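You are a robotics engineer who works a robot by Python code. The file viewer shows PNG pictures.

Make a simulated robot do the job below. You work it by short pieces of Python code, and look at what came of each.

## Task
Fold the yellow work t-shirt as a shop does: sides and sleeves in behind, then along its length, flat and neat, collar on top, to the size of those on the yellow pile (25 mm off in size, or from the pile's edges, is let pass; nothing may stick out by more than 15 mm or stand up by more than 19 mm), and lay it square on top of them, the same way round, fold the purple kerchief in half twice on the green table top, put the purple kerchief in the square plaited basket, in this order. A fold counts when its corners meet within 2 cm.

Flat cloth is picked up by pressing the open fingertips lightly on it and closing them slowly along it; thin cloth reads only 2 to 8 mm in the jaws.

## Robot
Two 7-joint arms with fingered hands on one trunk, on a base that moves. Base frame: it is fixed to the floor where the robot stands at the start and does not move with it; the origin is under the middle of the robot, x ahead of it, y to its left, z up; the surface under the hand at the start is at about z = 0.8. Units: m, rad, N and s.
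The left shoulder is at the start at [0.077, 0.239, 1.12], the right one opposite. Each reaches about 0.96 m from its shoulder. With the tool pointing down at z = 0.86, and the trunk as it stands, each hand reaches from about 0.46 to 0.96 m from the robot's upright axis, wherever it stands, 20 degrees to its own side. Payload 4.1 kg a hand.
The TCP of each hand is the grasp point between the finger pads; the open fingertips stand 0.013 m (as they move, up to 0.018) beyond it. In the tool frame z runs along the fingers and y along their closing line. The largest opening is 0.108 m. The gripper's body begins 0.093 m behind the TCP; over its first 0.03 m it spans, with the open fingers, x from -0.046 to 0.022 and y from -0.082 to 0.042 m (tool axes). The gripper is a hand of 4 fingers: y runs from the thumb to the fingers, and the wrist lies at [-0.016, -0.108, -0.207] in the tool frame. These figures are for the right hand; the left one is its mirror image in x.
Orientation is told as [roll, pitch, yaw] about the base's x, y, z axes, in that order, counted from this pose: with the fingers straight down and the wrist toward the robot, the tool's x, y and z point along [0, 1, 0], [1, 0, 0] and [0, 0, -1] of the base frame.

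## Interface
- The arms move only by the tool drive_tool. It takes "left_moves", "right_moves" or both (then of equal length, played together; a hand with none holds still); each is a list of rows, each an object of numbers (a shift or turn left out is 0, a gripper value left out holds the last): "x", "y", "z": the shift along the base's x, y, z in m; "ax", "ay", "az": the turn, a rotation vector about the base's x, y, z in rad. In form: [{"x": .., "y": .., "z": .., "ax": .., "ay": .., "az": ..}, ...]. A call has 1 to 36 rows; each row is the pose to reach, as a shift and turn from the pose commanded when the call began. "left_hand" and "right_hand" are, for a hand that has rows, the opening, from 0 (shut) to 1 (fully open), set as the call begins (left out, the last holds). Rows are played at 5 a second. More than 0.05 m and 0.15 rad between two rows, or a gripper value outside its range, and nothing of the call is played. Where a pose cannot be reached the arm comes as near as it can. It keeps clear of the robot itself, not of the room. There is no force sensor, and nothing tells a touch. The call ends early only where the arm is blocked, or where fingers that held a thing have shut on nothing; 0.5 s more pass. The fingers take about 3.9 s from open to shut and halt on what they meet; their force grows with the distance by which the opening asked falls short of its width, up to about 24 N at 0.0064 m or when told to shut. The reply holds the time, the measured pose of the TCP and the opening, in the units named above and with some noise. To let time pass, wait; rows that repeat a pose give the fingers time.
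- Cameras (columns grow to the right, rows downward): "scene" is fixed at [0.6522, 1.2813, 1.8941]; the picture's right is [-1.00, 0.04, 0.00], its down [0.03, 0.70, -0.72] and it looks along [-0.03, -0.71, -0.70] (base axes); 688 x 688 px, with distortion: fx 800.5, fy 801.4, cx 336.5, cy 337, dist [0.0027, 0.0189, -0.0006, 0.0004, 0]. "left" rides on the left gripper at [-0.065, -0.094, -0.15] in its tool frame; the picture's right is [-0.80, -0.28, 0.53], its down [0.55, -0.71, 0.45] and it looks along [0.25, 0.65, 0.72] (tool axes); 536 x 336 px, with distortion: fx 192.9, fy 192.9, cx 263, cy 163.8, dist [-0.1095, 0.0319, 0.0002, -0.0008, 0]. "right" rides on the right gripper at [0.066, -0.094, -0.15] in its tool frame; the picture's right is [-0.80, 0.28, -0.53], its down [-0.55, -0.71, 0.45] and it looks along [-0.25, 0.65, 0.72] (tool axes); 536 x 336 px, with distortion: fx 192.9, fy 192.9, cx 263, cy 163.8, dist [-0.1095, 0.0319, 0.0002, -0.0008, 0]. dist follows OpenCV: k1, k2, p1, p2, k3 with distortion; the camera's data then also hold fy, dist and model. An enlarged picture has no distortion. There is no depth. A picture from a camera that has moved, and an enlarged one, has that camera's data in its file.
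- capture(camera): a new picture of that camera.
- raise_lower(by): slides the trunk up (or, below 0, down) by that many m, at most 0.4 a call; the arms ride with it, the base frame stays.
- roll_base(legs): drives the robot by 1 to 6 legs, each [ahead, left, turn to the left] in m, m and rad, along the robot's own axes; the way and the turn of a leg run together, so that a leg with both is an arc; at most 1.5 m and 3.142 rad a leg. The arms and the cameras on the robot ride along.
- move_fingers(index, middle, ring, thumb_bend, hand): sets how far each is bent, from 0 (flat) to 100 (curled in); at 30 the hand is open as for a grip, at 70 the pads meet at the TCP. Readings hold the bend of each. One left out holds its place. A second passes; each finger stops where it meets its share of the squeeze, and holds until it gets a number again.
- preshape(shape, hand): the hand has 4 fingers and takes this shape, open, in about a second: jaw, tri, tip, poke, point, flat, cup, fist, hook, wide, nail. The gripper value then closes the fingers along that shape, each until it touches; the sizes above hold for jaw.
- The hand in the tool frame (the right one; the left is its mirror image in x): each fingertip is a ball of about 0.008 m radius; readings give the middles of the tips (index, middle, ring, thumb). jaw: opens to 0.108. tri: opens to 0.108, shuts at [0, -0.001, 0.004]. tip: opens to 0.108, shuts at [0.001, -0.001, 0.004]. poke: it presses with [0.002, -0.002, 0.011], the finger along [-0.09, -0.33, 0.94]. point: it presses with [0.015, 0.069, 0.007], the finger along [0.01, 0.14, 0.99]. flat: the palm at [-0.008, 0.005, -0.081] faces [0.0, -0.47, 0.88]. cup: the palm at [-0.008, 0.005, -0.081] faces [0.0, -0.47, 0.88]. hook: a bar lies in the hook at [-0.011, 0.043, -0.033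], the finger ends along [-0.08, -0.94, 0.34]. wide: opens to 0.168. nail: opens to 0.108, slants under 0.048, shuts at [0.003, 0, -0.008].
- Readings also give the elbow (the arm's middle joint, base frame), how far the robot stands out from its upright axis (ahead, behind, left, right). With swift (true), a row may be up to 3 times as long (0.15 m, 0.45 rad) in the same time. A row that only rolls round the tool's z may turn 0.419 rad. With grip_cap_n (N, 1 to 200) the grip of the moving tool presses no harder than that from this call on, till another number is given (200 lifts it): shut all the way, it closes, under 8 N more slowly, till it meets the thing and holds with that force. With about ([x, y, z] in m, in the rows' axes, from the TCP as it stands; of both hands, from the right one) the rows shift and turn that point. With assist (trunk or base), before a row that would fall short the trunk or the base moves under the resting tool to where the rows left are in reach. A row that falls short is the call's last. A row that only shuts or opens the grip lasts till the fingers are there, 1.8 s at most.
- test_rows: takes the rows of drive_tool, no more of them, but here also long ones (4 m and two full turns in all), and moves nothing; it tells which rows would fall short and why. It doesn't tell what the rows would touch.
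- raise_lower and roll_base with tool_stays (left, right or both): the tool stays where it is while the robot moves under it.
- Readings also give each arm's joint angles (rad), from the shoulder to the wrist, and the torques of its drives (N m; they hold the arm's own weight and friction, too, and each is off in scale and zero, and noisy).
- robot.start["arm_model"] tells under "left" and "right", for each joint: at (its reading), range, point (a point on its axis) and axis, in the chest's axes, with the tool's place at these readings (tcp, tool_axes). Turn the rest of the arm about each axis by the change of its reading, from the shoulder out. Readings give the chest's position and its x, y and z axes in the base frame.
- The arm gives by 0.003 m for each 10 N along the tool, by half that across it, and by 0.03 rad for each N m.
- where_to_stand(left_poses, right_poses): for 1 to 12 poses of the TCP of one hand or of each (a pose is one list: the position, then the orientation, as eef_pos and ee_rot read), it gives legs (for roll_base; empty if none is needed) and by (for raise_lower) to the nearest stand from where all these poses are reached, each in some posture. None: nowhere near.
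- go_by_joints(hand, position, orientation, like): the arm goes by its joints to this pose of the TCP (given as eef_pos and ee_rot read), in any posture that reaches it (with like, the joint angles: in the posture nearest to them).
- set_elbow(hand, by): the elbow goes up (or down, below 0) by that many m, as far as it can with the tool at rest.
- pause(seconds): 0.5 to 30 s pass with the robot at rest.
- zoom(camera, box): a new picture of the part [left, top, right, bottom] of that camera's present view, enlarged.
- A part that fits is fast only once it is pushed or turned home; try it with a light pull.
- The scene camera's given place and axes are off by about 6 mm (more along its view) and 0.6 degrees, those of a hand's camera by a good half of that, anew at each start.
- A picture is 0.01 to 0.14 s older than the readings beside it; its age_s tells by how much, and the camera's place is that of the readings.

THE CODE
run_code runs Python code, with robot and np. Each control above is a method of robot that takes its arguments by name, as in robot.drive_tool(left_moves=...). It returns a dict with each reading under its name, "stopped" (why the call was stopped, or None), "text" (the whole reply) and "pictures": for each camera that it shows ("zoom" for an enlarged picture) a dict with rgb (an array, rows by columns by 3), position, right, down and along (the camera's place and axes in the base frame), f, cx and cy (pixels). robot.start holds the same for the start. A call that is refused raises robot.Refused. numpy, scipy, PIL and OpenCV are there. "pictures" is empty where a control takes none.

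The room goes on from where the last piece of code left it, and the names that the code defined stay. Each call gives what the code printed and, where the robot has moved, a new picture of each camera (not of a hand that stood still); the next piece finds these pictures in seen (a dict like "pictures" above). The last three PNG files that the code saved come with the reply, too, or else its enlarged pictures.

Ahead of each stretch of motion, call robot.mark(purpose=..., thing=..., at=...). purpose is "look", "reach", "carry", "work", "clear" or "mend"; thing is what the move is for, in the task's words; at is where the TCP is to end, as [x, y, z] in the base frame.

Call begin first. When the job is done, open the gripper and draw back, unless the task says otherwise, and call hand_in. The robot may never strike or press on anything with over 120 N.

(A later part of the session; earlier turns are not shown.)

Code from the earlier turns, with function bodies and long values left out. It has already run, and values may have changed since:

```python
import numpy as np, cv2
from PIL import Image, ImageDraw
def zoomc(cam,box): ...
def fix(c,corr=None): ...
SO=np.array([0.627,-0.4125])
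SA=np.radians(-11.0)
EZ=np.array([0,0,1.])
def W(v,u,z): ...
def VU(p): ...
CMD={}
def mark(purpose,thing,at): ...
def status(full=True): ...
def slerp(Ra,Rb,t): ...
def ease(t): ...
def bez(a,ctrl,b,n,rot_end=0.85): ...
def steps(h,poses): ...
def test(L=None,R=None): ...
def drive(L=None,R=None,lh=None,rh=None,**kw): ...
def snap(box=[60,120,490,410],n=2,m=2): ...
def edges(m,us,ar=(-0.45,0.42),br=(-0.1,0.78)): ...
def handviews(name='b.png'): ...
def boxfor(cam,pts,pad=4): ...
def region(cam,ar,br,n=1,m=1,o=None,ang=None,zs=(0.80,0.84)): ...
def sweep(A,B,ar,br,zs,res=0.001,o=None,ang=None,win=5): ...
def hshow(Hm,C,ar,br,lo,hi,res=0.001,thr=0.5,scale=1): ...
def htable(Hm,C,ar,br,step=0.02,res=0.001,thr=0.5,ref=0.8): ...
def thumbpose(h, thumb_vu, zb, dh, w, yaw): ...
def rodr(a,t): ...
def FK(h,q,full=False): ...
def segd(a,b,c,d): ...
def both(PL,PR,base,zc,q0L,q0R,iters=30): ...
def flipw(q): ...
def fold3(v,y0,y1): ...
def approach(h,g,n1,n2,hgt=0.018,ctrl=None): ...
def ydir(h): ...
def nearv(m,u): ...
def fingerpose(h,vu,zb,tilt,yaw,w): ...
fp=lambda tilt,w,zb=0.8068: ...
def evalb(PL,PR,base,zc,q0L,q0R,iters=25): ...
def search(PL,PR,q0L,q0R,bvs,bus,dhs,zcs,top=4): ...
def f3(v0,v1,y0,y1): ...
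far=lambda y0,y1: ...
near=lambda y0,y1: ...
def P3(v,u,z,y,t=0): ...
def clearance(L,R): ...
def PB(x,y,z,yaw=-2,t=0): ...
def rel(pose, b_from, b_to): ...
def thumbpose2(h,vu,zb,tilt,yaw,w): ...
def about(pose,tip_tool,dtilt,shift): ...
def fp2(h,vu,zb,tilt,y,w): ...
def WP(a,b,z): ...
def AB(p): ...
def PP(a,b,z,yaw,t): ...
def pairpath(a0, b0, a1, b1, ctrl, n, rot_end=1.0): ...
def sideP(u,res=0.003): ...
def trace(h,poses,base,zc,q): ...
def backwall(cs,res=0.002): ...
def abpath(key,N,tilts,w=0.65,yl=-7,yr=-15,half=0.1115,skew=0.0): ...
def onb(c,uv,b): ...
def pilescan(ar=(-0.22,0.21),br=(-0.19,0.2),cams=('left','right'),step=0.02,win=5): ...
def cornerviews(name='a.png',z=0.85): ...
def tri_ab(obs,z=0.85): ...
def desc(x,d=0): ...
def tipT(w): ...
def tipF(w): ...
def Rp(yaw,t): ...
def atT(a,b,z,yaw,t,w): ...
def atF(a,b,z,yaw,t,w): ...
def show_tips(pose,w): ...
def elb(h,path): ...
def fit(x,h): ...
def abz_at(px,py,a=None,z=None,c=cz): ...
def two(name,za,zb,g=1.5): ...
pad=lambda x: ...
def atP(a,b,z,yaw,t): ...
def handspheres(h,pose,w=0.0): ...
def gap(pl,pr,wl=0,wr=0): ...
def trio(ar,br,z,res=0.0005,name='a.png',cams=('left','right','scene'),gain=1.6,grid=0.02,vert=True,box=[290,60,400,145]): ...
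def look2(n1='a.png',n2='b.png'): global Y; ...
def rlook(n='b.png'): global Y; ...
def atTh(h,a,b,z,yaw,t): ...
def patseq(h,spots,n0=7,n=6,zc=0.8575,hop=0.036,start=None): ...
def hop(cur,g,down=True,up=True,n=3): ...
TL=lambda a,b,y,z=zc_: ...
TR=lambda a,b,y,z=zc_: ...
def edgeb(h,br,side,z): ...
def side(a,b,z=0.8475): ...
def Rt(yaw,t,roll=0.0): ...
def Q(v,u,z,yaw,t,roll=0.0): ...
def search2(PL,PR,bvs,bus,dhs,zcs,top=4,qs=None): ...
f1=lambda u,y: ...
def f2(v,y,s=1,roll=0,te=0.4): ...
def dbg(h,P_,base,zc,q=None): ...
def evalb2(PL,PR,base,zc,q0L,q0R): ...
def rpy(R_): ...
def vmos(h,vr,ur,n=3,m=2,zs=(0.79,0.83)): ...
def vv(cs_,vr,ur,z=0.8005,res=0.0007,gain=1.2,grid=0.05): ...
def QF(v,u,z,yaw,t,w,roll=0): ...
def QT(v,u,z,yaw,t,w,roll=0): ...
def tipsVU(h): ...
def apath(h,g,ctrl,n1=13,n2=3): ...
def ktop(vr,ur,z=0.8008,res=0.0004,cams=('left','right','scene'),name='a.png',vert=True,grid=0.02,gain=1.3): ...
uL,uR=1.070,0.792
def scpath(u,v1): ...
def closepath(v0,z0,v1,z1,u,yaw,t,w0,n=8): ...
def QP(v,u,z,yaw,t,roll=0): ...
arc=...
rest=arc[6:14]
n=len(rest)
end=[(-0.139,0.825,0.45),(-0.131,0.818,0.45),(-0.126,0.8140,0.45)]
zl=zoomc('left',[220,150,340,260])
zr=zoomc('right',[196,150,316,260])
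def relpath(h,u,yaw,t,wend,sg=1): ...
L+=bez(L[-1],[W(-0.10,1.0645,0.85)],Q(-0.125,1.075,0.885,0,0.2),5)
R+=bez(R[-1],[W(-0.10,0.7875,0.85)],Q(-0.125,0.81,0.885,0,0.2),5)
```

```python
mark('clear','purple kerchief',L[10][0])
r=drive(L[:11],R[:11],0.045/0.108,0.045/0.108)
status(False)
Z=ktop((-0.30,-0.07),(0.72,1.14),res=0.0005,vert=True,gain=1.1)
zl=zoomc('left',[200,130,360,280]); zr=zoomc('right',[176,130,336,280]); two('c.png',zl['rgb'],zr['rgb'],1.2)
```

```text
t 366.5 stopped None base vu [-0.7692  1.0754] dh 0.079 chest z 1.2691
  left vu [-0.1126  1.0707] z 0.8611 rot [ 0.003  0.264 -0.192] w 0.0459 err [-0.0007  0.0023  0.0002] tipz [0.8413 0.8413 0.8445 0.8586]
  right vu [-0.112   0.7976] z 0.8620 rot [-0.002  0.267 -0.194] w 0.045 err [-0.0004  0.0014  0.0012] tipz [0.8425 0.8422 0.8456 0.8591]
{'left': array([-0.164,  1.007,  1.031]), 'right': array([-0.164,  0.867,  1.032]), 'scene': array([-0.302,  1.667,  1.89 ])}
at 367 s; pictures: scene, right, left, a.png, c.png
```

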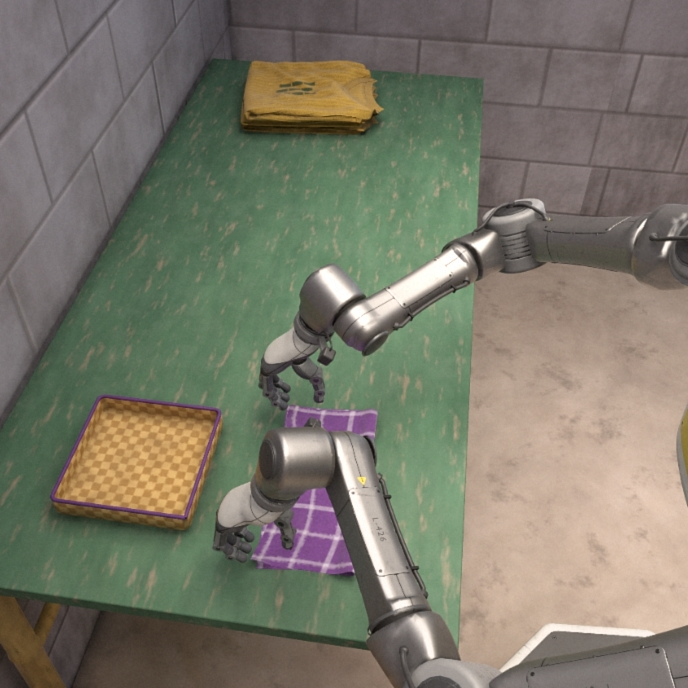

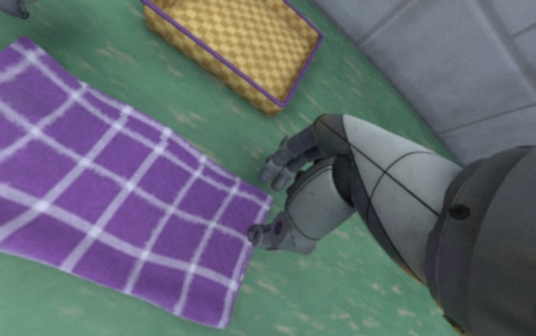

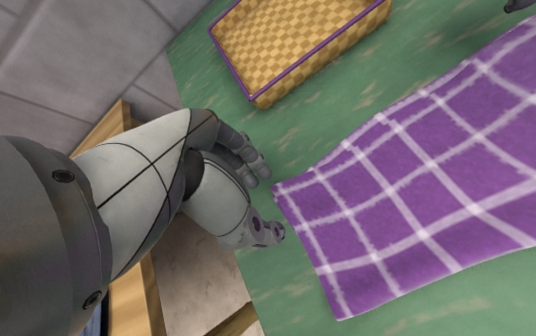

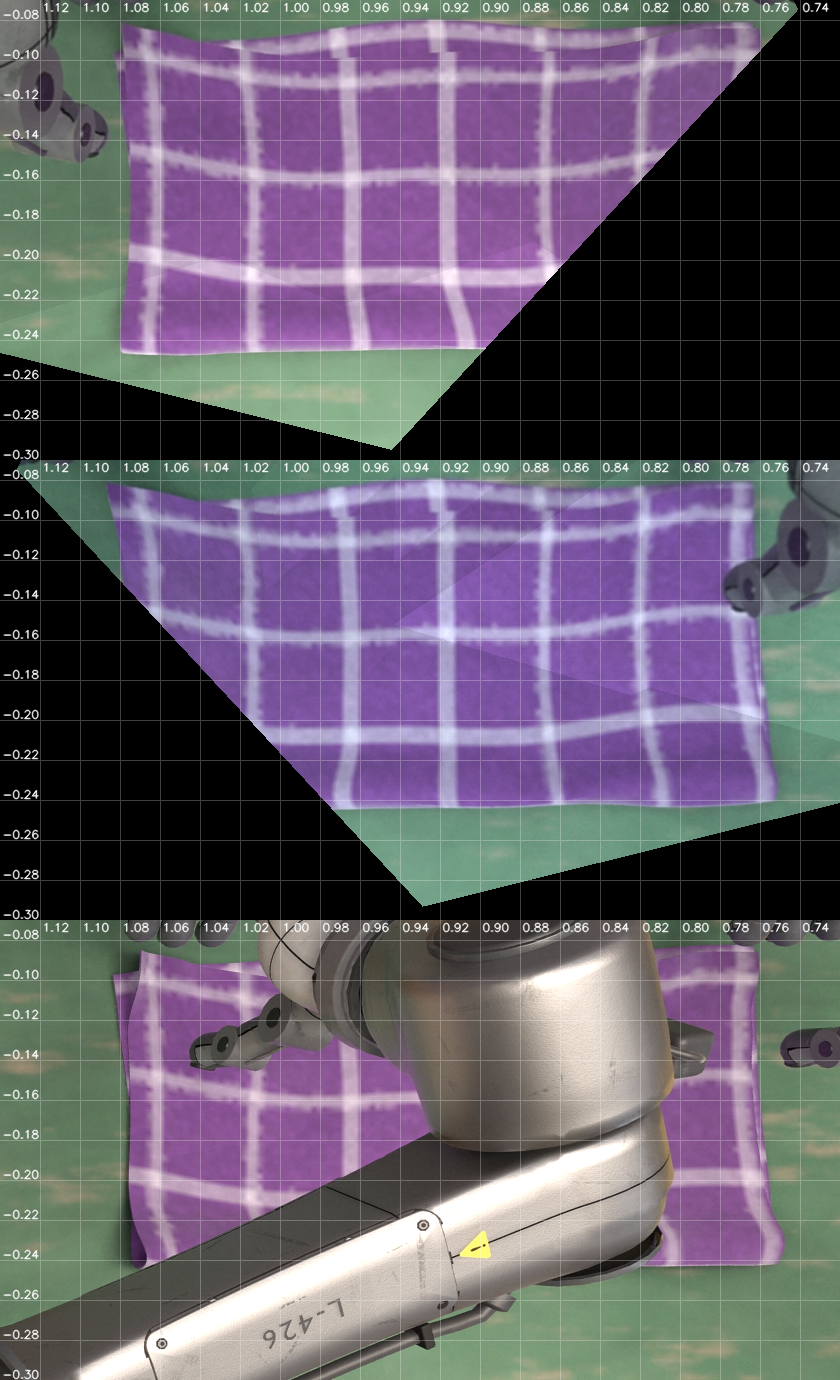

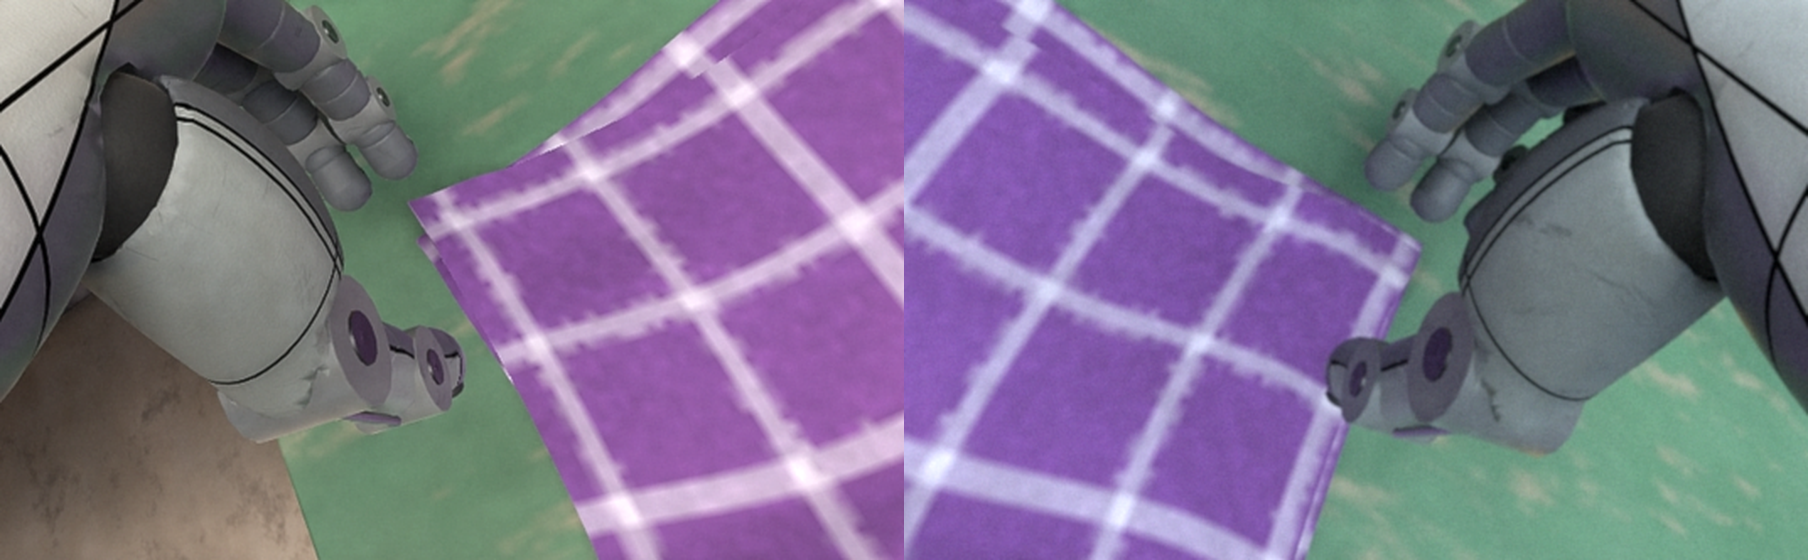

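```python
cs=fix(robot.capture(camera='scene')['pictures']['scene']|{'cam':'scene'}) if False else None
zs=zoomc('scene',[245,520,365,600]); Image.fromarray(zs['rgb']).save('a.png')
zl=zoomc('left',[255,170,325,230]); Image.fromarray(zl['rgb']).save('b.png')
```

```text
at 367 s; pictures: a.png, b.png
```

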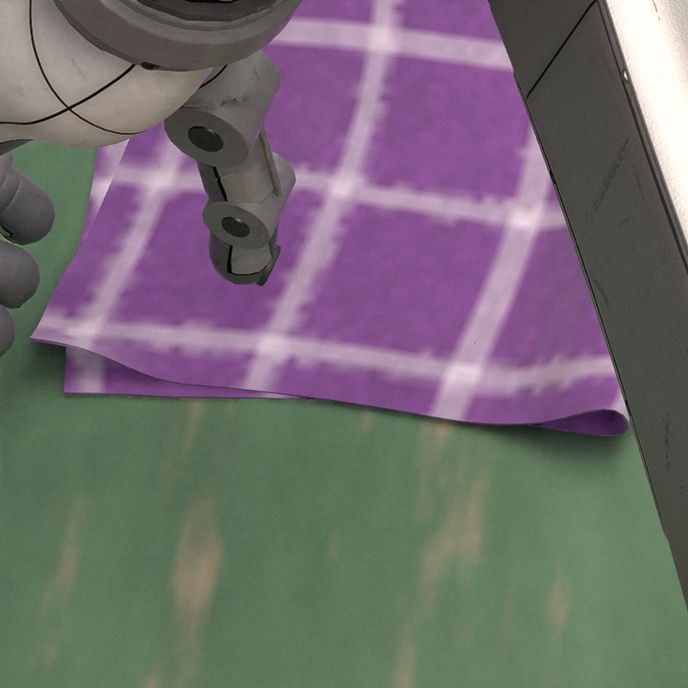

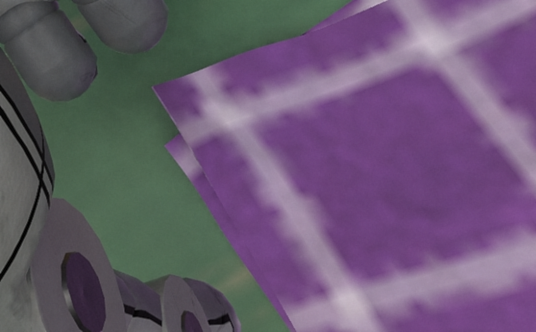

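```python
vr=(-0.26,-0.07); ur=(0.75,1.10)
Hm,C=sweep(Z['left'],Z['right'],vr,ur,np.arange(0.798,0.826,0.001),win=4)
htable(Hm,C,vr,ur,step=0.01,thr=0.55)
Hm,C=sweep(Z['left'],Z['scene'],vr,(1.0,1.10),np.arange(0.798,0.826,0.001),win=4)
htable(Hm,C,vr,(1.0,1.10),step=0.01,thr=0.55)
```

```text
1095 1085 1075 1065 1055 1045 1035 1025 1015 1005  995  985  975  965  955  945  935  925  915  905  895  885  875  865  855  845  835  825  815  805  795  785  775  765  755
  -75   19   10    0    1   -1   -1   -1   -1    1    2    2    0    1    1    1    1    1    1    1    0    1    1    1    1    1    0   -2   -2   -2    0   -2    2   18   -1    9
  -85   16   18    6    5    4    1    1    2    1    1    1    2    2    1    3    1    2    1    1    0    1    1    1    1    1    1    0    2    3   13   10    3    3    1    .
  -95   17   23    9    5    4    3    1    2    2    0    2    3    1    1    2    3    2    1    1    1    1    0    1    2    2    2    3    5    6    5    4    3    3    0    .
 -105    .   25    3    3    3    2    1    2    2    1    2    2    2    2    2    2    2    2    2    2    2    2    2    2    3    3    3    4    3    5    4   -1    2    2    .
 -115    .    .    3    3    2    2    1    1    2    2    1    2    2    1    2    2    2    2    2    1    2    3    2    2    2    3    2    2    2    2    1    .    .    .    .
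 -125    .    .    .    2    2    2    2    2    2    2    2    1    1    1    1    1    1    1    1    1   21    2    2    1    1    2    2    2    1    0    .    .    .    .    .
 -135    .    .    .    2    2    3    3    3    2    3    2    1    1    1    1    1    2    1    1    1    1    1    2    1    1    1    2    2    1    .    .    .    .    .    .
 -145    .    .    .   -1    1    3    3    4    5    5    3    2    1    2    2    2    1    1    1    1    1    1    1    1    2    2    2    2    1    .    .    .    .    .    .
 -155    .    .    .    .    .   -2    1    3    4    4    2    2    1    2    2    2    3    1    1    1    1    1    2    2    2    3    2   -1   -1    .    .    .    .    .    .
 -165    .    .    .    .    .    .   -2    1    2    2    1    2    2    2    2    2    2    1    2    2    1    2    2    1    2    1   -2    .    .    .    .    .    .    .    .
 -175    .    .    .    .    .    .    .    0    1    2    1    1    1    2    2    2    2    2    2    2    1    2    2    2    2    .    .    .    .    .    .    .    .    .    .
 -185    .    .    .    .    .    .    .    .    1    1    1    1    2    2    2    2    2    2    2    2    2    1    2    2    1    .    .    .    .    .    .    .    .    .    .
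 -195    .    .    .    .    .    .    .    .    0    0    1    2    2    2    2    2    1    2    2    2    2    2    2    2    .    .    .    .    .    .    .    .    .    .    .
 -205    .    .    .    .    .    .    .    .    .   -2    0    3    3    2    2    4   -2    2    2    3   -2    2    0   -1    .    .    .    .    .    .    .    .    .    .    .
 -215    .    .    .    .    .    .    .    .    .    .   -2   -2    4    4    4    6   -1    5    5    5   -2   -2    .    .    .    .    .    .    .    .    .    .    .    .    .
 -225    .    .    .    .    .    .    .    .    .    .    .    .    6    9   11   12   11   11   11   10   -2    .    .    .    .    .    .    .    .    .    .    .    .    .    .
 -235    .    .    .    .    .    .    .    .    .    .    .    .    .   15   15   15   15   14   14    .    .    .    .    .    .    .    .    .    .    .    .    .    .    .    .
 -245    .    .    .    .    .    .    .    .    .    .    .    .    .    .   -2    4    6    6    .    .    .    .    .    .    .    .    .    .    .    .    .    .    .    .    .
 -255    .    .    .    .    .    .    .    .    .    .    .    .    .    .   -2   -2    1    0   10    .    .    .    .    .    .    .    .    .    .    .    .    .    .    .    .
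      1095 1085 1075 1065 1055 1045 1035 1025 1015 1005
  -75   17   19    .   15    .    .    8    5    .   11
  -85   -1    3    .    .    .    .    .    4    0    .
  -95    1    3    .    3    2   -2   -2    3    1    .
 -105    .    .    .    1    0   -2   -2    1    1   -2
 -115    .   -2   25    1    1    0   -2   -2   -1    .
 -125    .    .   24    1    0    0    .    .    .    .
 -135    .   12   23    1    0    .    .    .    .    .
 -145    .    1    1    0    0   -1    0   -2    3    3
 -155    .    .    1    1    0   -2   -2   -2    2    1
 -165    .   -1   22    1    1   -1   -2   -1    0    0
 -175   -2   -2   21    1    1    0   -1    0    0    0
 -185   -2   -2    .    1    0    0    0    0    0    0
 -195   -2   -2    0    0   -1   -2   -2   -2    0   -1
 -205   -2   -2    .    1   -1   -2   -2   -2   -1   -2
 -215   -2    1    .    3    3   -1   -2   -2    0   -2
 -225    5    4    2   11    7    .    .   25    .   -2
 -235   -2    5    3    3    .    .    .    .    .    .
 -245   15   14    3    .    .    .    .    .    .    .
 -255    0    .    .    .    .    .   21   23   -1    4
at 367 s; pictures: none, as the robot has not moved
```

```python
wO=0.108; tP=0.09
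gL=QF(-0.2235,1.056,0.8135,0,tP,wO); gR=QF(-0.229,0.850,0.8100,0,tP,wO)
L=approach('left',gL,10,3,0.020,ctrl=[W(-0.26,1.06,0.865)]); R=approach('right',gR,10,3,0.024,ctrl=[W(-0.26,0.84,0.865)])
L+=[QF(-0.2235-0.0035*i,1.056,0.8135-0.0002*i,0,tP,wO) for i in (1,2,3,4)]; R+=[gR]*4
print([gap(a,b,wO,wO)[0] for a,b in zip(L,R)])
for p,i in zip(L,range(1,20)):
    w=min(wO,0.045+0.0056*i); t=p[0]+p[1]@tipT(w); f=p[0]+p[1]@tipF(w)
    print(np.round(np.r_[VU(t),t[2]],4),np.round(np.r_[VU(f),f[2]],4))
print(test(L,R))
```

```text
[np.float64(0.073), np.float64(0.064), np.float64(0.055), np.float64(0.046), np.float64(0.038), np.float64(0.03), np.float64(0.024), np.float64(0.02), np.float64(0.016), np.float64(0.014), np.float64(0.014), np.float64(0.014), np.float64(0.014), np.float64(0.014), np.float64(0.014), np.float64(0.014), np.float64(0.015)]
[-0.165   1.0674  0.8666] [-0.1007  1.0674  0.8492]
[-0.1921  1.0659  0.8669] [-0.122   1.0659  0.8494]
[-0.2205  1.0643  0.8664] [-0.1446  1.0643  0.8492]
[-0.2482  1.0627  0.8651] [-0.1665  1.0627  0.8485]
[-0.2735  1.0611  0.8629] [-0.1859  1.0611  0.8472]
[-0.2952  1.0597  0.8598] [-0.2018  1.0597  0.8452]
[-0.3129  1.0585  0.8561] [-0.2136  1.0585  0.8427]
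[-0.3265  1.0574  0.852 ] [-0.2214  1.0574  0.8399]
[-0.3365  1.0566  0.8481] [-0.2256  1.0566  0.8371]
[-0.3434  1.056   0.8453] [-0.227   1.056   0.8338]
[-0.3462  1.056   0.8365] [-0.2242  1.056   0.8244]
[-0.3469  1.056   0.8295] [-0.2235  1.056   0.8173]
[-0.3469  1.056   0.8256] [-0.2235  1.056   0.8135]
[-0.3504  1.056   0.8254] [-0.227   1.056   0.8133]
[-0.3539  1.056   0.8252] [-0.2305  1.056   0.8131]
[-0.3574  1.056   0.825 ] [-0.234   1.056   0.8129]
[-0.3609  1.056   0.8248] [-0.2375  1.056   0.8127]
L steps [0.026 0.022]
R steps [0.027 0.022]
every row is in reach
True
at 367 s; pictures: scene
```

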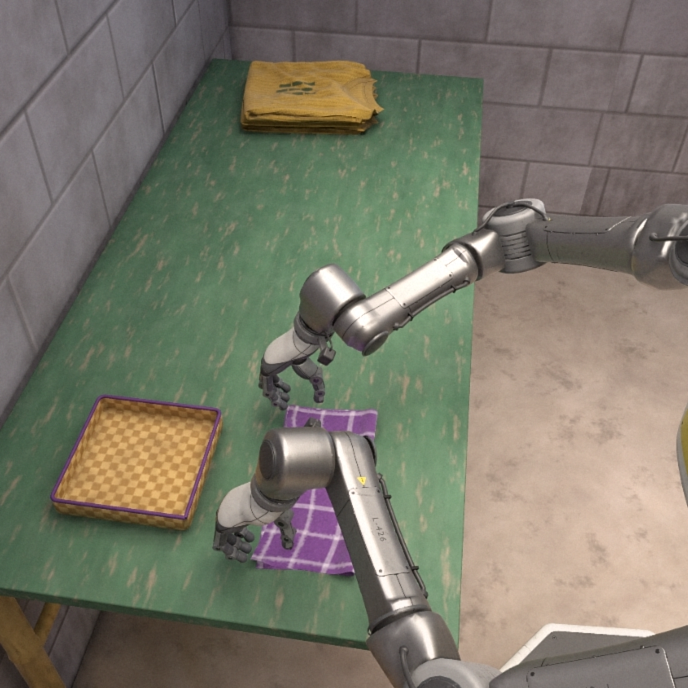

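```python
gR=QF(-0.229,0.835,0.8092,0,tP,wO)
R=approach('right',gR,10,3,0.024,ctrl=[W(-0.26,0.83,0.865)])+[gR]*4
mark('work','purple kerchief, smooth the first fold',L[-1][0])
r=drive(L,R,1,1)
status(False); print(tipsVU('left'), tipsVU('right'))
Z=ktop((-0.30,-0.07),(0.72,1.14),res=0.0005,vert=True,gain=1.0)
zs=zoomc('scene',[245,510,375,600]); Image.fromarray(zs['rgb']).save('b.png')
```

```text
t 370.4 stopped None base vu [-0.7692  1.0754] dh 0.079 chest z 1.2687
  left vu [-0.3001  1.0586] z 0.8232 rot [-0.002  0.087 -0.192] w 0.1032 err [-0.0007  0.0028  0.0009] tipz [0.8065 0.8058 0.8089 0.8186]
  right vu [-0.291   0.8359] z 0.8203 rot [ 0.002  0.092 -0.195] w 0.108 err [-0.0005  0.001   0.0015] tipz [0.8027 0.8015 0.8072 0.8159]
[[-0.2397  1.0496  0.8145]
 [-0.24    1.0682  0.8138]
 [-0.238   1.0868  0.8169]
 [-0.3616  1.0662  0.8266]] [[-0.2296  0.8448  0.8107]
 [-0.2301  0.8259  0.8095]
 [-0.2294  0.8078  0.8152]
 [-0.3524  0.8292  0.8239]]
{'left': array([-0.381,  0.995,  0.982]), 'right': array([-0.372,  0.905,  0.979]), 'scene': array([-0.302,  1.667,  1.89 ])}
at 370 s; pictures: scene, right, left, a.png, b.png
```

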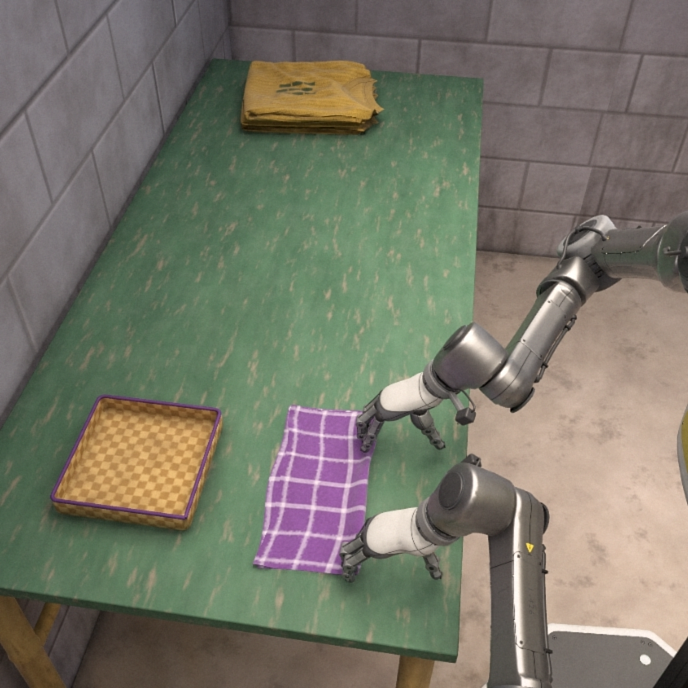

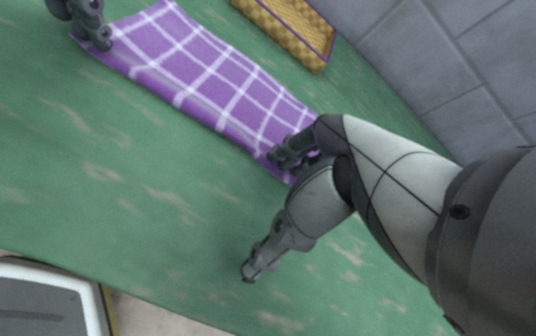

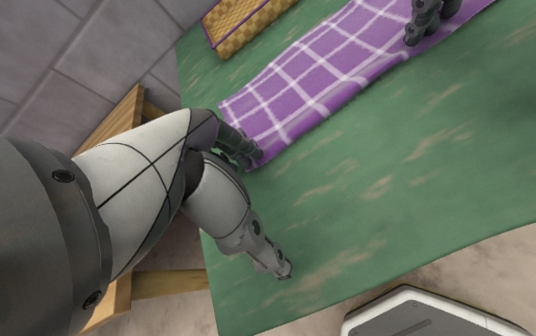

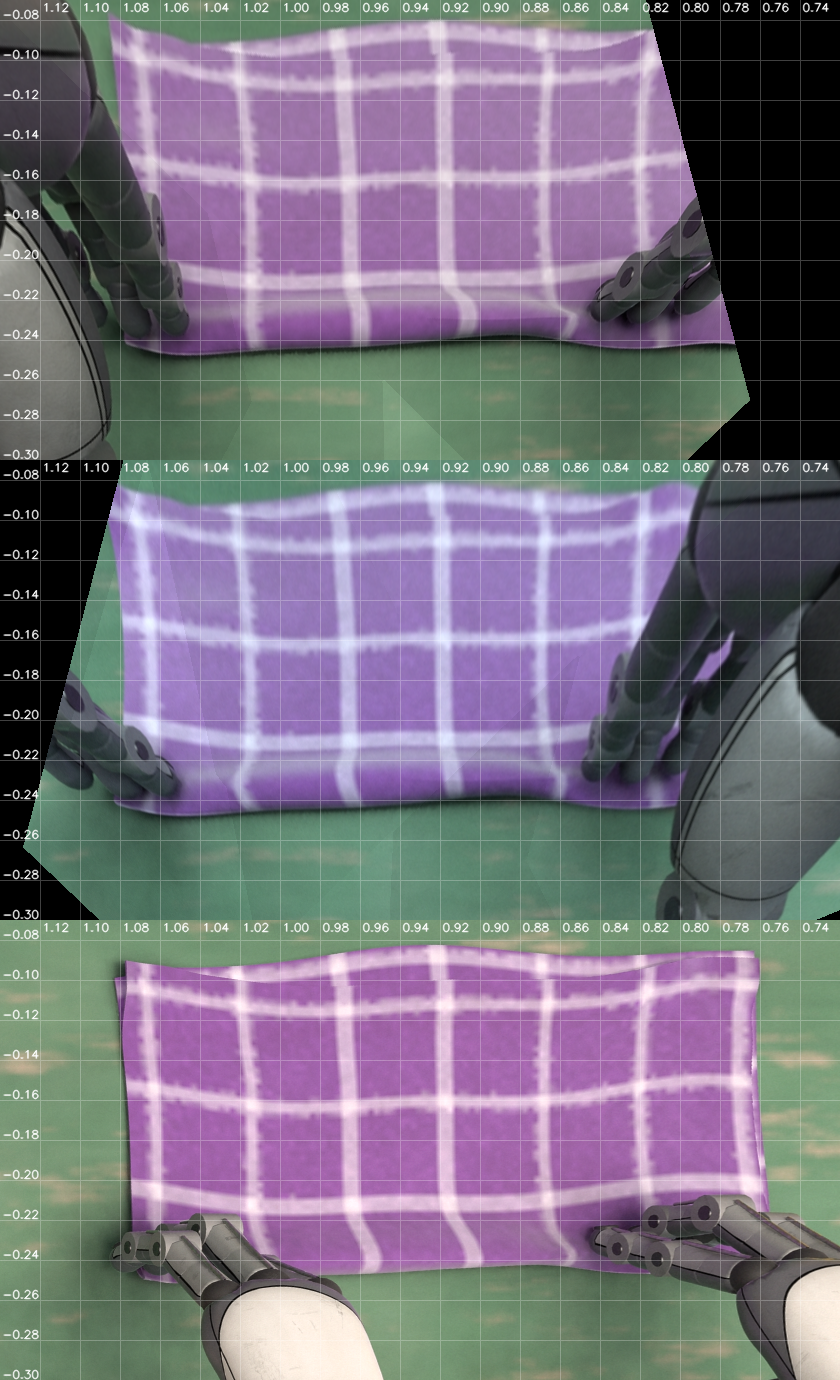

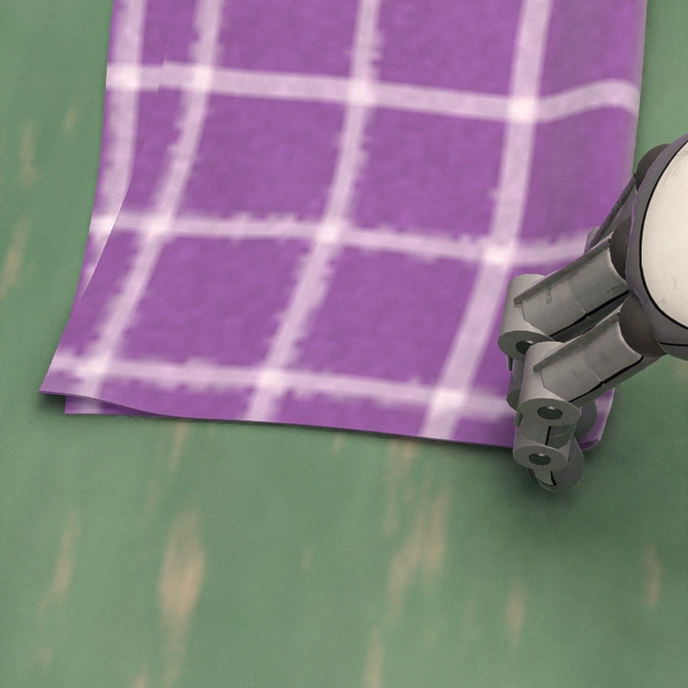

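```python
pL=QF(-0.2395,1.056,0.8080,0,tP,wO); pR=QF(-0.2295,0.835,0.8075,0,tP,wO)
g2L=QF(-0.2365,1.008,0.8080,0,tP,wO); g2R=QF(-0.2335,0.780,0.8075,0,tP,wO)
L=[pL,pL]+hop(pL,g2L,n=2); R=[pR,pR]+hop(pR,g2R,n=2)
print(steps('left',L),steps('right',R),min(gap(a,b,wO,wO)[0] for a,b in zip(L,R)))
mark('work','purple kerchief, press the first fold',L[-1][0])
r=drive(L,R)
status(False); print(tipsVU('left'), tipsVU('right'))
Z=ktop((-0.30,-0.07),(0.72,1.14),res=0.0005,vert=True,gain=1.0)
zs=zoomc('scene',[245,510,375,600]); Image.fromarray(zs['rgb']).save('b.png')
vr=(-0.26,-0.20); ur=(0.80,1.06)
Hm,C=sweep(Z['left'],Z['right'],vr,ur,np.arange(0.798,0.826,0.001),win=4)
htable(Hm,C,vr,ur,step=0.01,thr=0.55)
```

```text
(np.float64(0.029449108645254497), 0.0) (np.float64(0.032392128673491005), 0.0) 0.03
t 372.2 stopped None base vu [-0.7691  1.0755] dh 0.079 chest z 1.2691
  left vu [-0.2991  1.0105] z 0.8189 rot [-0.002  0.087 -0.192] w 0.1035 err [-0.0007  0.0027  0.0013] tipz [0.8006 0.8011 0.8046 0.8143]
  right vu [-0.2951  0.7811] z 0.8193 rot [ 0.002  0.085 -0.194] w 0.108 err [0.     0.0012 0.0022] tipz [0.8022 0.8013 0.8066 0.8145]
[[-0.2375  1.0015  0.8086]
 [-0.2382  1.0203  0.8091]
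 [-0.237   1.0387  0.8126]
 [-0.3606  1.0181  0.8223]] [[-0.2336  0.7901  0.8102]
 [-0.234   0.7714  0.8093]
 [-0.2334  0.7531  0.8146]
 [-0.3564  0.7744  0.8225]]
{'left': array([-0.38 ,  0.947,  0.978]), 'right': array([-0.377,  0.85 ,  0.977]), 'scene': array([-0.302,  1.667,  1.89 ])}
      1055 1045 1035 1025 1015 1005  995  985  975  965  955  945  935  925  915  905  895  885  875  865  855  845  835  825  815  805
 -205    .    .    .    .    .    .   -2   -2    2    2    2    3    3    2    2    2    2    2    2    2    1    0    0    2    2    2
 -215    2    .    .    .    .    .   -2   -2    2    2    2    6    7    3    3    4    5    5    3    3    2    1    1    3    3   16
 -225    .    .    .    .    .    .    2    1    4    5    6   12   15    8    8   11   13   10    5    5    7    6    4    4    5   25
 -235    3    .   12   14    0    0    4   24   23    9   10    9   22   12   13   14   19   11    9   11   13   13   10    8    7    6
 -245    3    .    3    7    0    1    3   -1    6    9   -1   -1   -2    1    1   -2   -2   -2    0   -2    0    0    4    2    6    5
 -255   12   14    0    7    0    0    2    4    5    4   -1   -1    3    6    6    6    8    8    8    8    5    5    7    7    8    5
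at 372 s; pictures: scene, right, left, a.png, b.png
```

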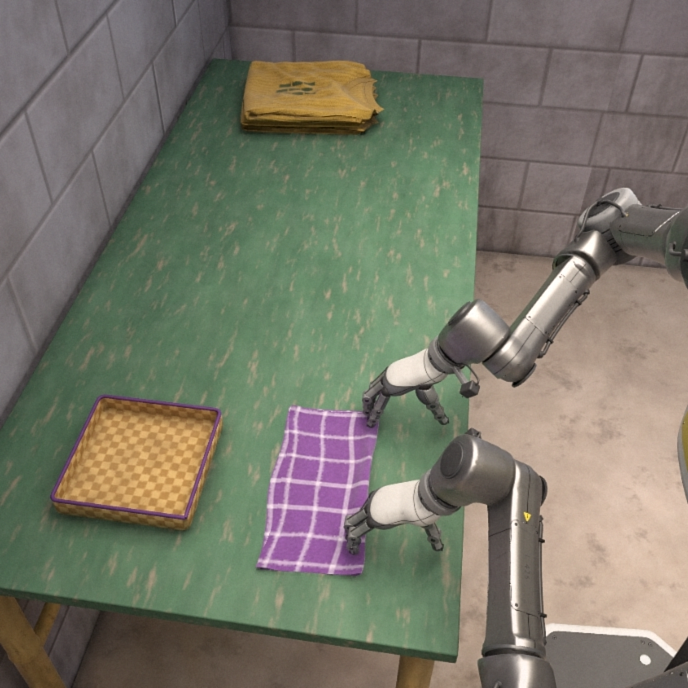

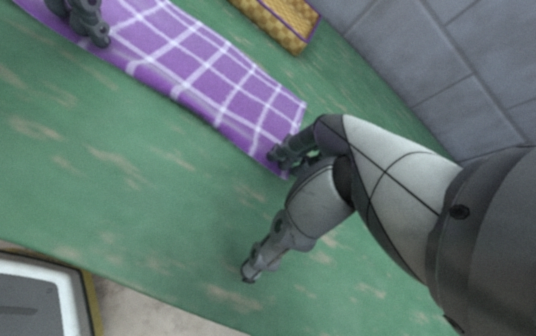

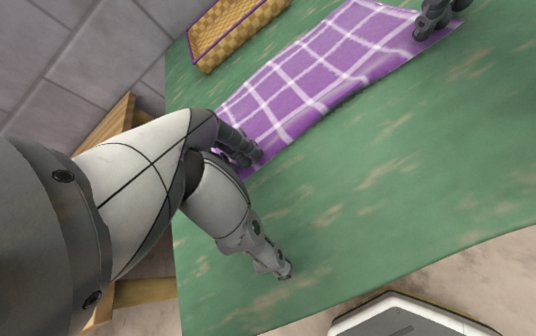

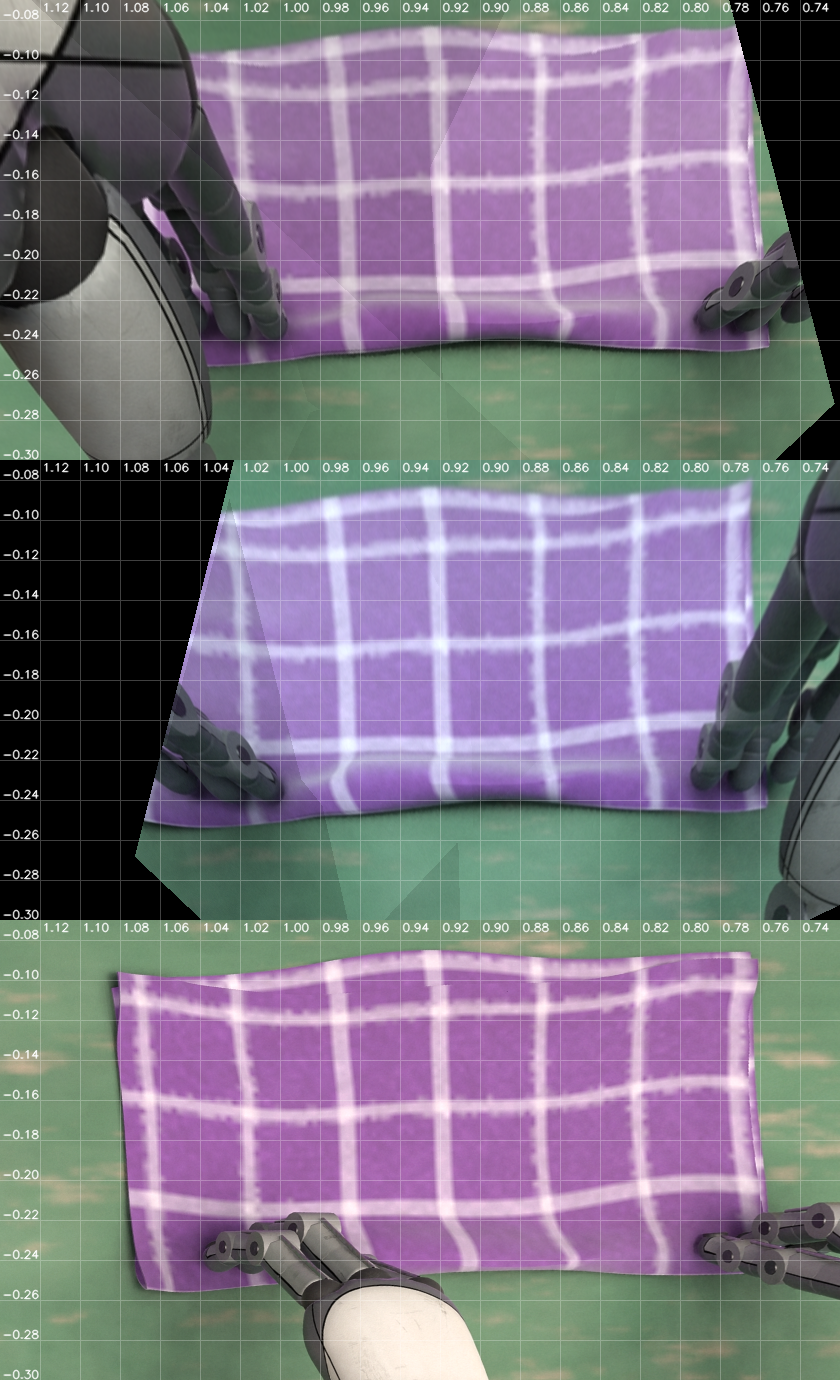

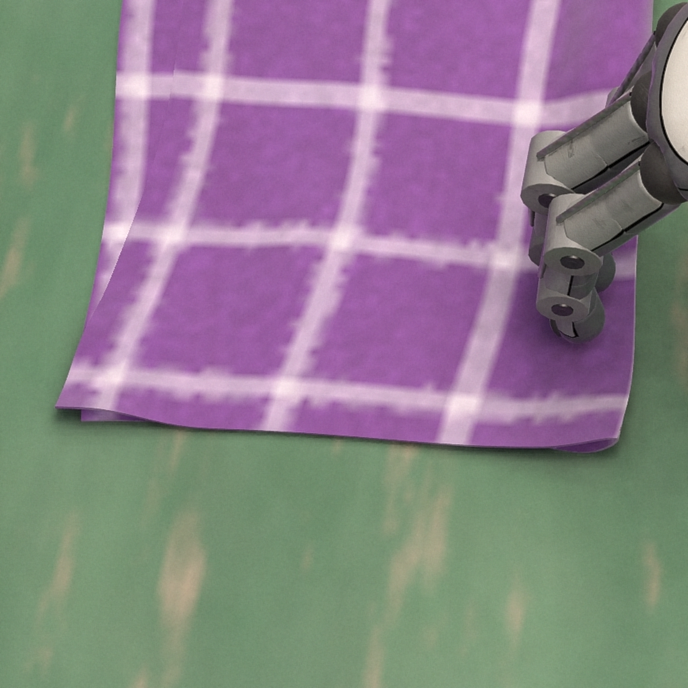

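```python
Zs=region('scene',(-0.30,-0.05),(1.05,1.22),2,2,o=SO,ang=SA,zs=(0.79,0.83))
Image.fromarray(vv(Zs,(-0.30,-0.05),(1.05,1.22),0.8,0.0003,1.05,0.02)).save('a.png')
yL,yR=-80,88
sL=Q(-0.237,0.980,0.8108,yL,-0.016); sR=Q(-0.124,0.988,0.8108,yR,-0.021)
print('gap',gap(sL,sR,wO,wO))
def ph(a,g,ctrl,n1,n2,hgt=0.02,rot=(0,0.9),tr=(0,1)):
    pre=g[0]+hgt*EZ; P=[a[0]]+ctrl+[pre]; out=[]
    for t in np.arange(1,n1+1)/n1:
        k=np.clip((t-tr[0])/(tr[1]-tr[0]),0,1); s=0.6*k+0.4*ease(k); Q_=list(P)
        while len(Q_)>1: Q_=[Q_[i]*(1-s)+Q_[i+1]*s for i in range(len(Q_)-1)]
        k=np.clip((t-rot[0])/(rot[1]-rot[0]),0,1); out.append((Q_[0],slerp(a[1],g[1],0.8*k+0.2*ease(k))))
    return out+[(g[0]+hgt*EZ*(1-t)**1.5,g[1]) for t in np.arange(1,n2+1)/n2]
aL=(CMD['left'][0]+0.018*EZ,CMD['left'][1]); aR=(CMD['right'][0]+0.018*EZ,CMD['right'][1])
L=[aL]+ph(aL,sL,[W(-0.28,1.02,0.865),W(-0.24,0.99,0.86)],15,3,rot=(0,0.8))
R=[aR]+ph(aR,sR,[W(-0.22,0.79,0.865),W(-0.11,0.85,0.865)],15,3,rot=(0,0.95))
print([float(gap(a,b,wO,wO)[0]) for a,b in zip(L,R)])
clearance(L,R)
print(test(L,R))
elb('left',L); elb('right',R)
```

```text
gap (np.float64(0.037), np.int64(56), np.int64(50))
[0.036, 0.057, 0.08, 0.104, 0.128, 0.111, 0.097, 0.085, 0.067, 0.055, 0.052, 0.052, 0.051, 0.044, 0.04, 0.037, 0.037, 0.037, 0.037]
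clearance [0.23 0.22 0.21 0.2  0.19 0.17 0.16 0.14 0.13 0.12 0.12 0.11 0.11 0.11 0.11 0.11 0.11 0.11 0.11]
L steps [0.018 0.128]
R steps [0.024 0.119]
every row is in reach
True
left 0 [ 0.66  0.16 -1.31  1.88  0.12 -1.74  1.45] 0.0 elbow [-0.4667  1.3439] 0.973 wrist [-0.3871  1.0243] 1.051
left 3 [ 0.73  0.28 -1.33  1.95  0.23 -1.53  1.24] 0.0 elbow [-0.4436  1.3844] 0.999 wrist [-0.3709  1.0588] 1.061
left 6 [ 0.83  0.38 -1.34  1.95  0.41 -1.24  0.95] 0.0 elbow [-0.4176  1.4159] 1.036 wrist [-0.335  1.087] 1.065
left 9 [ 0.95  0.43 -1.39  1.87  0.67 -0.94  0.57] 0.0 elbow [-0.3894  1.4254] 1.078 wrist [-0.2875  1.0997] 1.06
left 12 [ 1.08  0.43 -1.47  1.75  1.01 -0.72  0.14] 0.0 elbow [-0.3624  1.4132] 1.119 wrist [-0.2445  1.0988] 1.048
left 15 [ 1.07  0.4  -1.47  1.71  1.02 -0.72  0.12] 0.0 elbow [-0.3642  1.4039] 1.11 wrist [-0.2404  1.0926] 1.036
left 18 [ 1.04  0.38 -1.47  1.66  1.   -0.7   0.09] 0.0 elbow [-0.3702  1.3997] 1.097 wrist [-0.2404  1.0926] 1.016
right 0 [ 0.06  1.11 -0.75  2.3   0.26 -1.21  1.2 ] 0.0 elbow [-0.6102  0.5125] 1.083 wrist [-0.384   0.7637] 1.051
right 3 [ 0.19  1.19 -0.79  2.23  0.46 -0.98  0.94] 0.0 elbow [-0.5758  0.5037] 1.116 wrist [-0.3401  0.7435] 1.061
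right 6 [ 0.44  1.21 -0.92  2.09  0.78 -0.78  0.52] 0.0 elbow [-0.517   0.5146] 1.142 wrist [-0.2699  0.7394] 1.067
right 9 [ 0.7   1.12 -1.07  1.9   1.2  -0.7  -0.01] 0.0 elbow [-0.4467  0.5507] 1.155 wrist [-0.1935  0.764 ] 1.064
right 12 [ 0.85  0.95 -1.12  1.7   1.53 -0.78 -0.51] 0.0 elbow [-0.3906  0.6063] 1.147 wrist [-0.1355  0.8162] 1.051
right 15 [ 0.91  0.8  -1.13  1.57  1.62 -0.86 -0.74] 0.0 elbow [-0.3612  0.6574] 1.129 wrist [-0.1117  0.875 ] 1.035
right 18 [ 0.88  0.77 -1.12  1.52  1.61 -0.86 -0.78] 0.0 elbow [-0.3638  0.6638] 1.116 wrist [-0.1117  0.875 ] 1.015
at 372 s; pictures: scene, a.png
```

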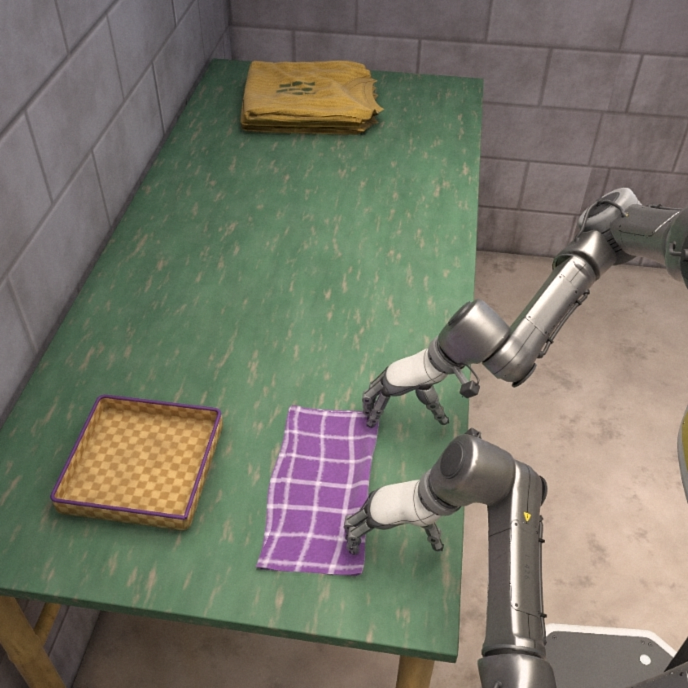

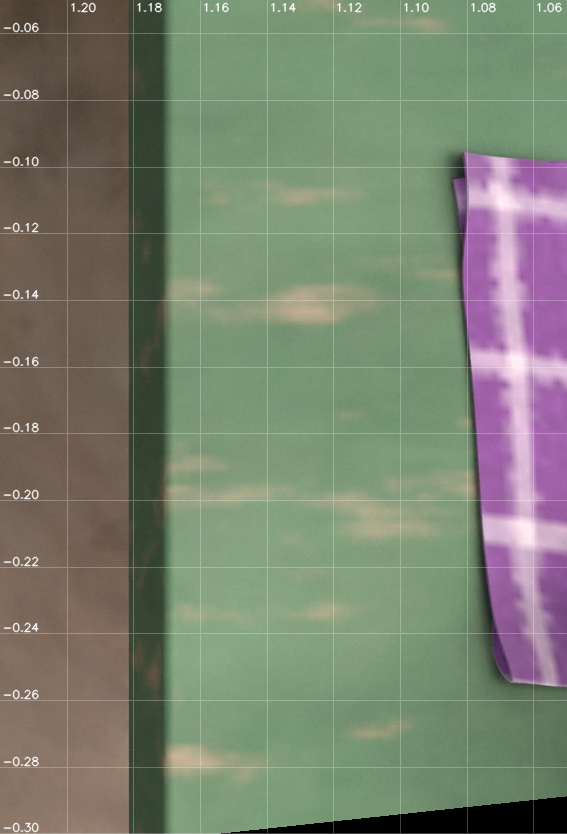

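```python
mark('reach','purple kerchief, press to slide it to the table end',sL[0])
r=drive(L,R)
status(False); print(tipsVU('left'), tipsVU('right'))
Z=ktop((-0.30,-0.07),(0.72,1.20),res=0.0005,vert=True,gain=1.0)
```

```text
t 376.3 stopped None base vu [-0.7692  1.0754] dh 0.079 chest z 1.2687
  left vu [-0.2382  0.9826] z 0.8122 rot [-0.002 -0.018 -1.588] w 0.1032 err [-0.0006  0.0028  0.0014] tipz [0.8004 0.8011 0.8045 0.8012]
  right vu [-0.1243  0.9894] z 0.8126 rot [ 0.    -0.021  1.344] w 0.108 err [0.     0.0014 0.0018] tipz [0.802  0.8014 0.8065 0.8013]
[[-0.2362  0.9196  0.8084]
 [-0.2179  0.9242  0.8091]
 [-0.1995  0.9261  0.8125]
 [-0.2414  1.0445  0.8092]] [[-0.1312  1.0517  0.81  ]
 [-0.1124  1.0515  0.8094]
 [-0.0942  1.0502  0.8145]
 [-0.1195  0.9278  0.8093]]
{'left': array([-0.317,  1.067,  0.962]), 'right': array([-0.198,  0.894,  0.961]), 'scene': array([-0.302,  1.667,  1.89 ])}
at 376 s; pictures: scene, right, left, a.png
```

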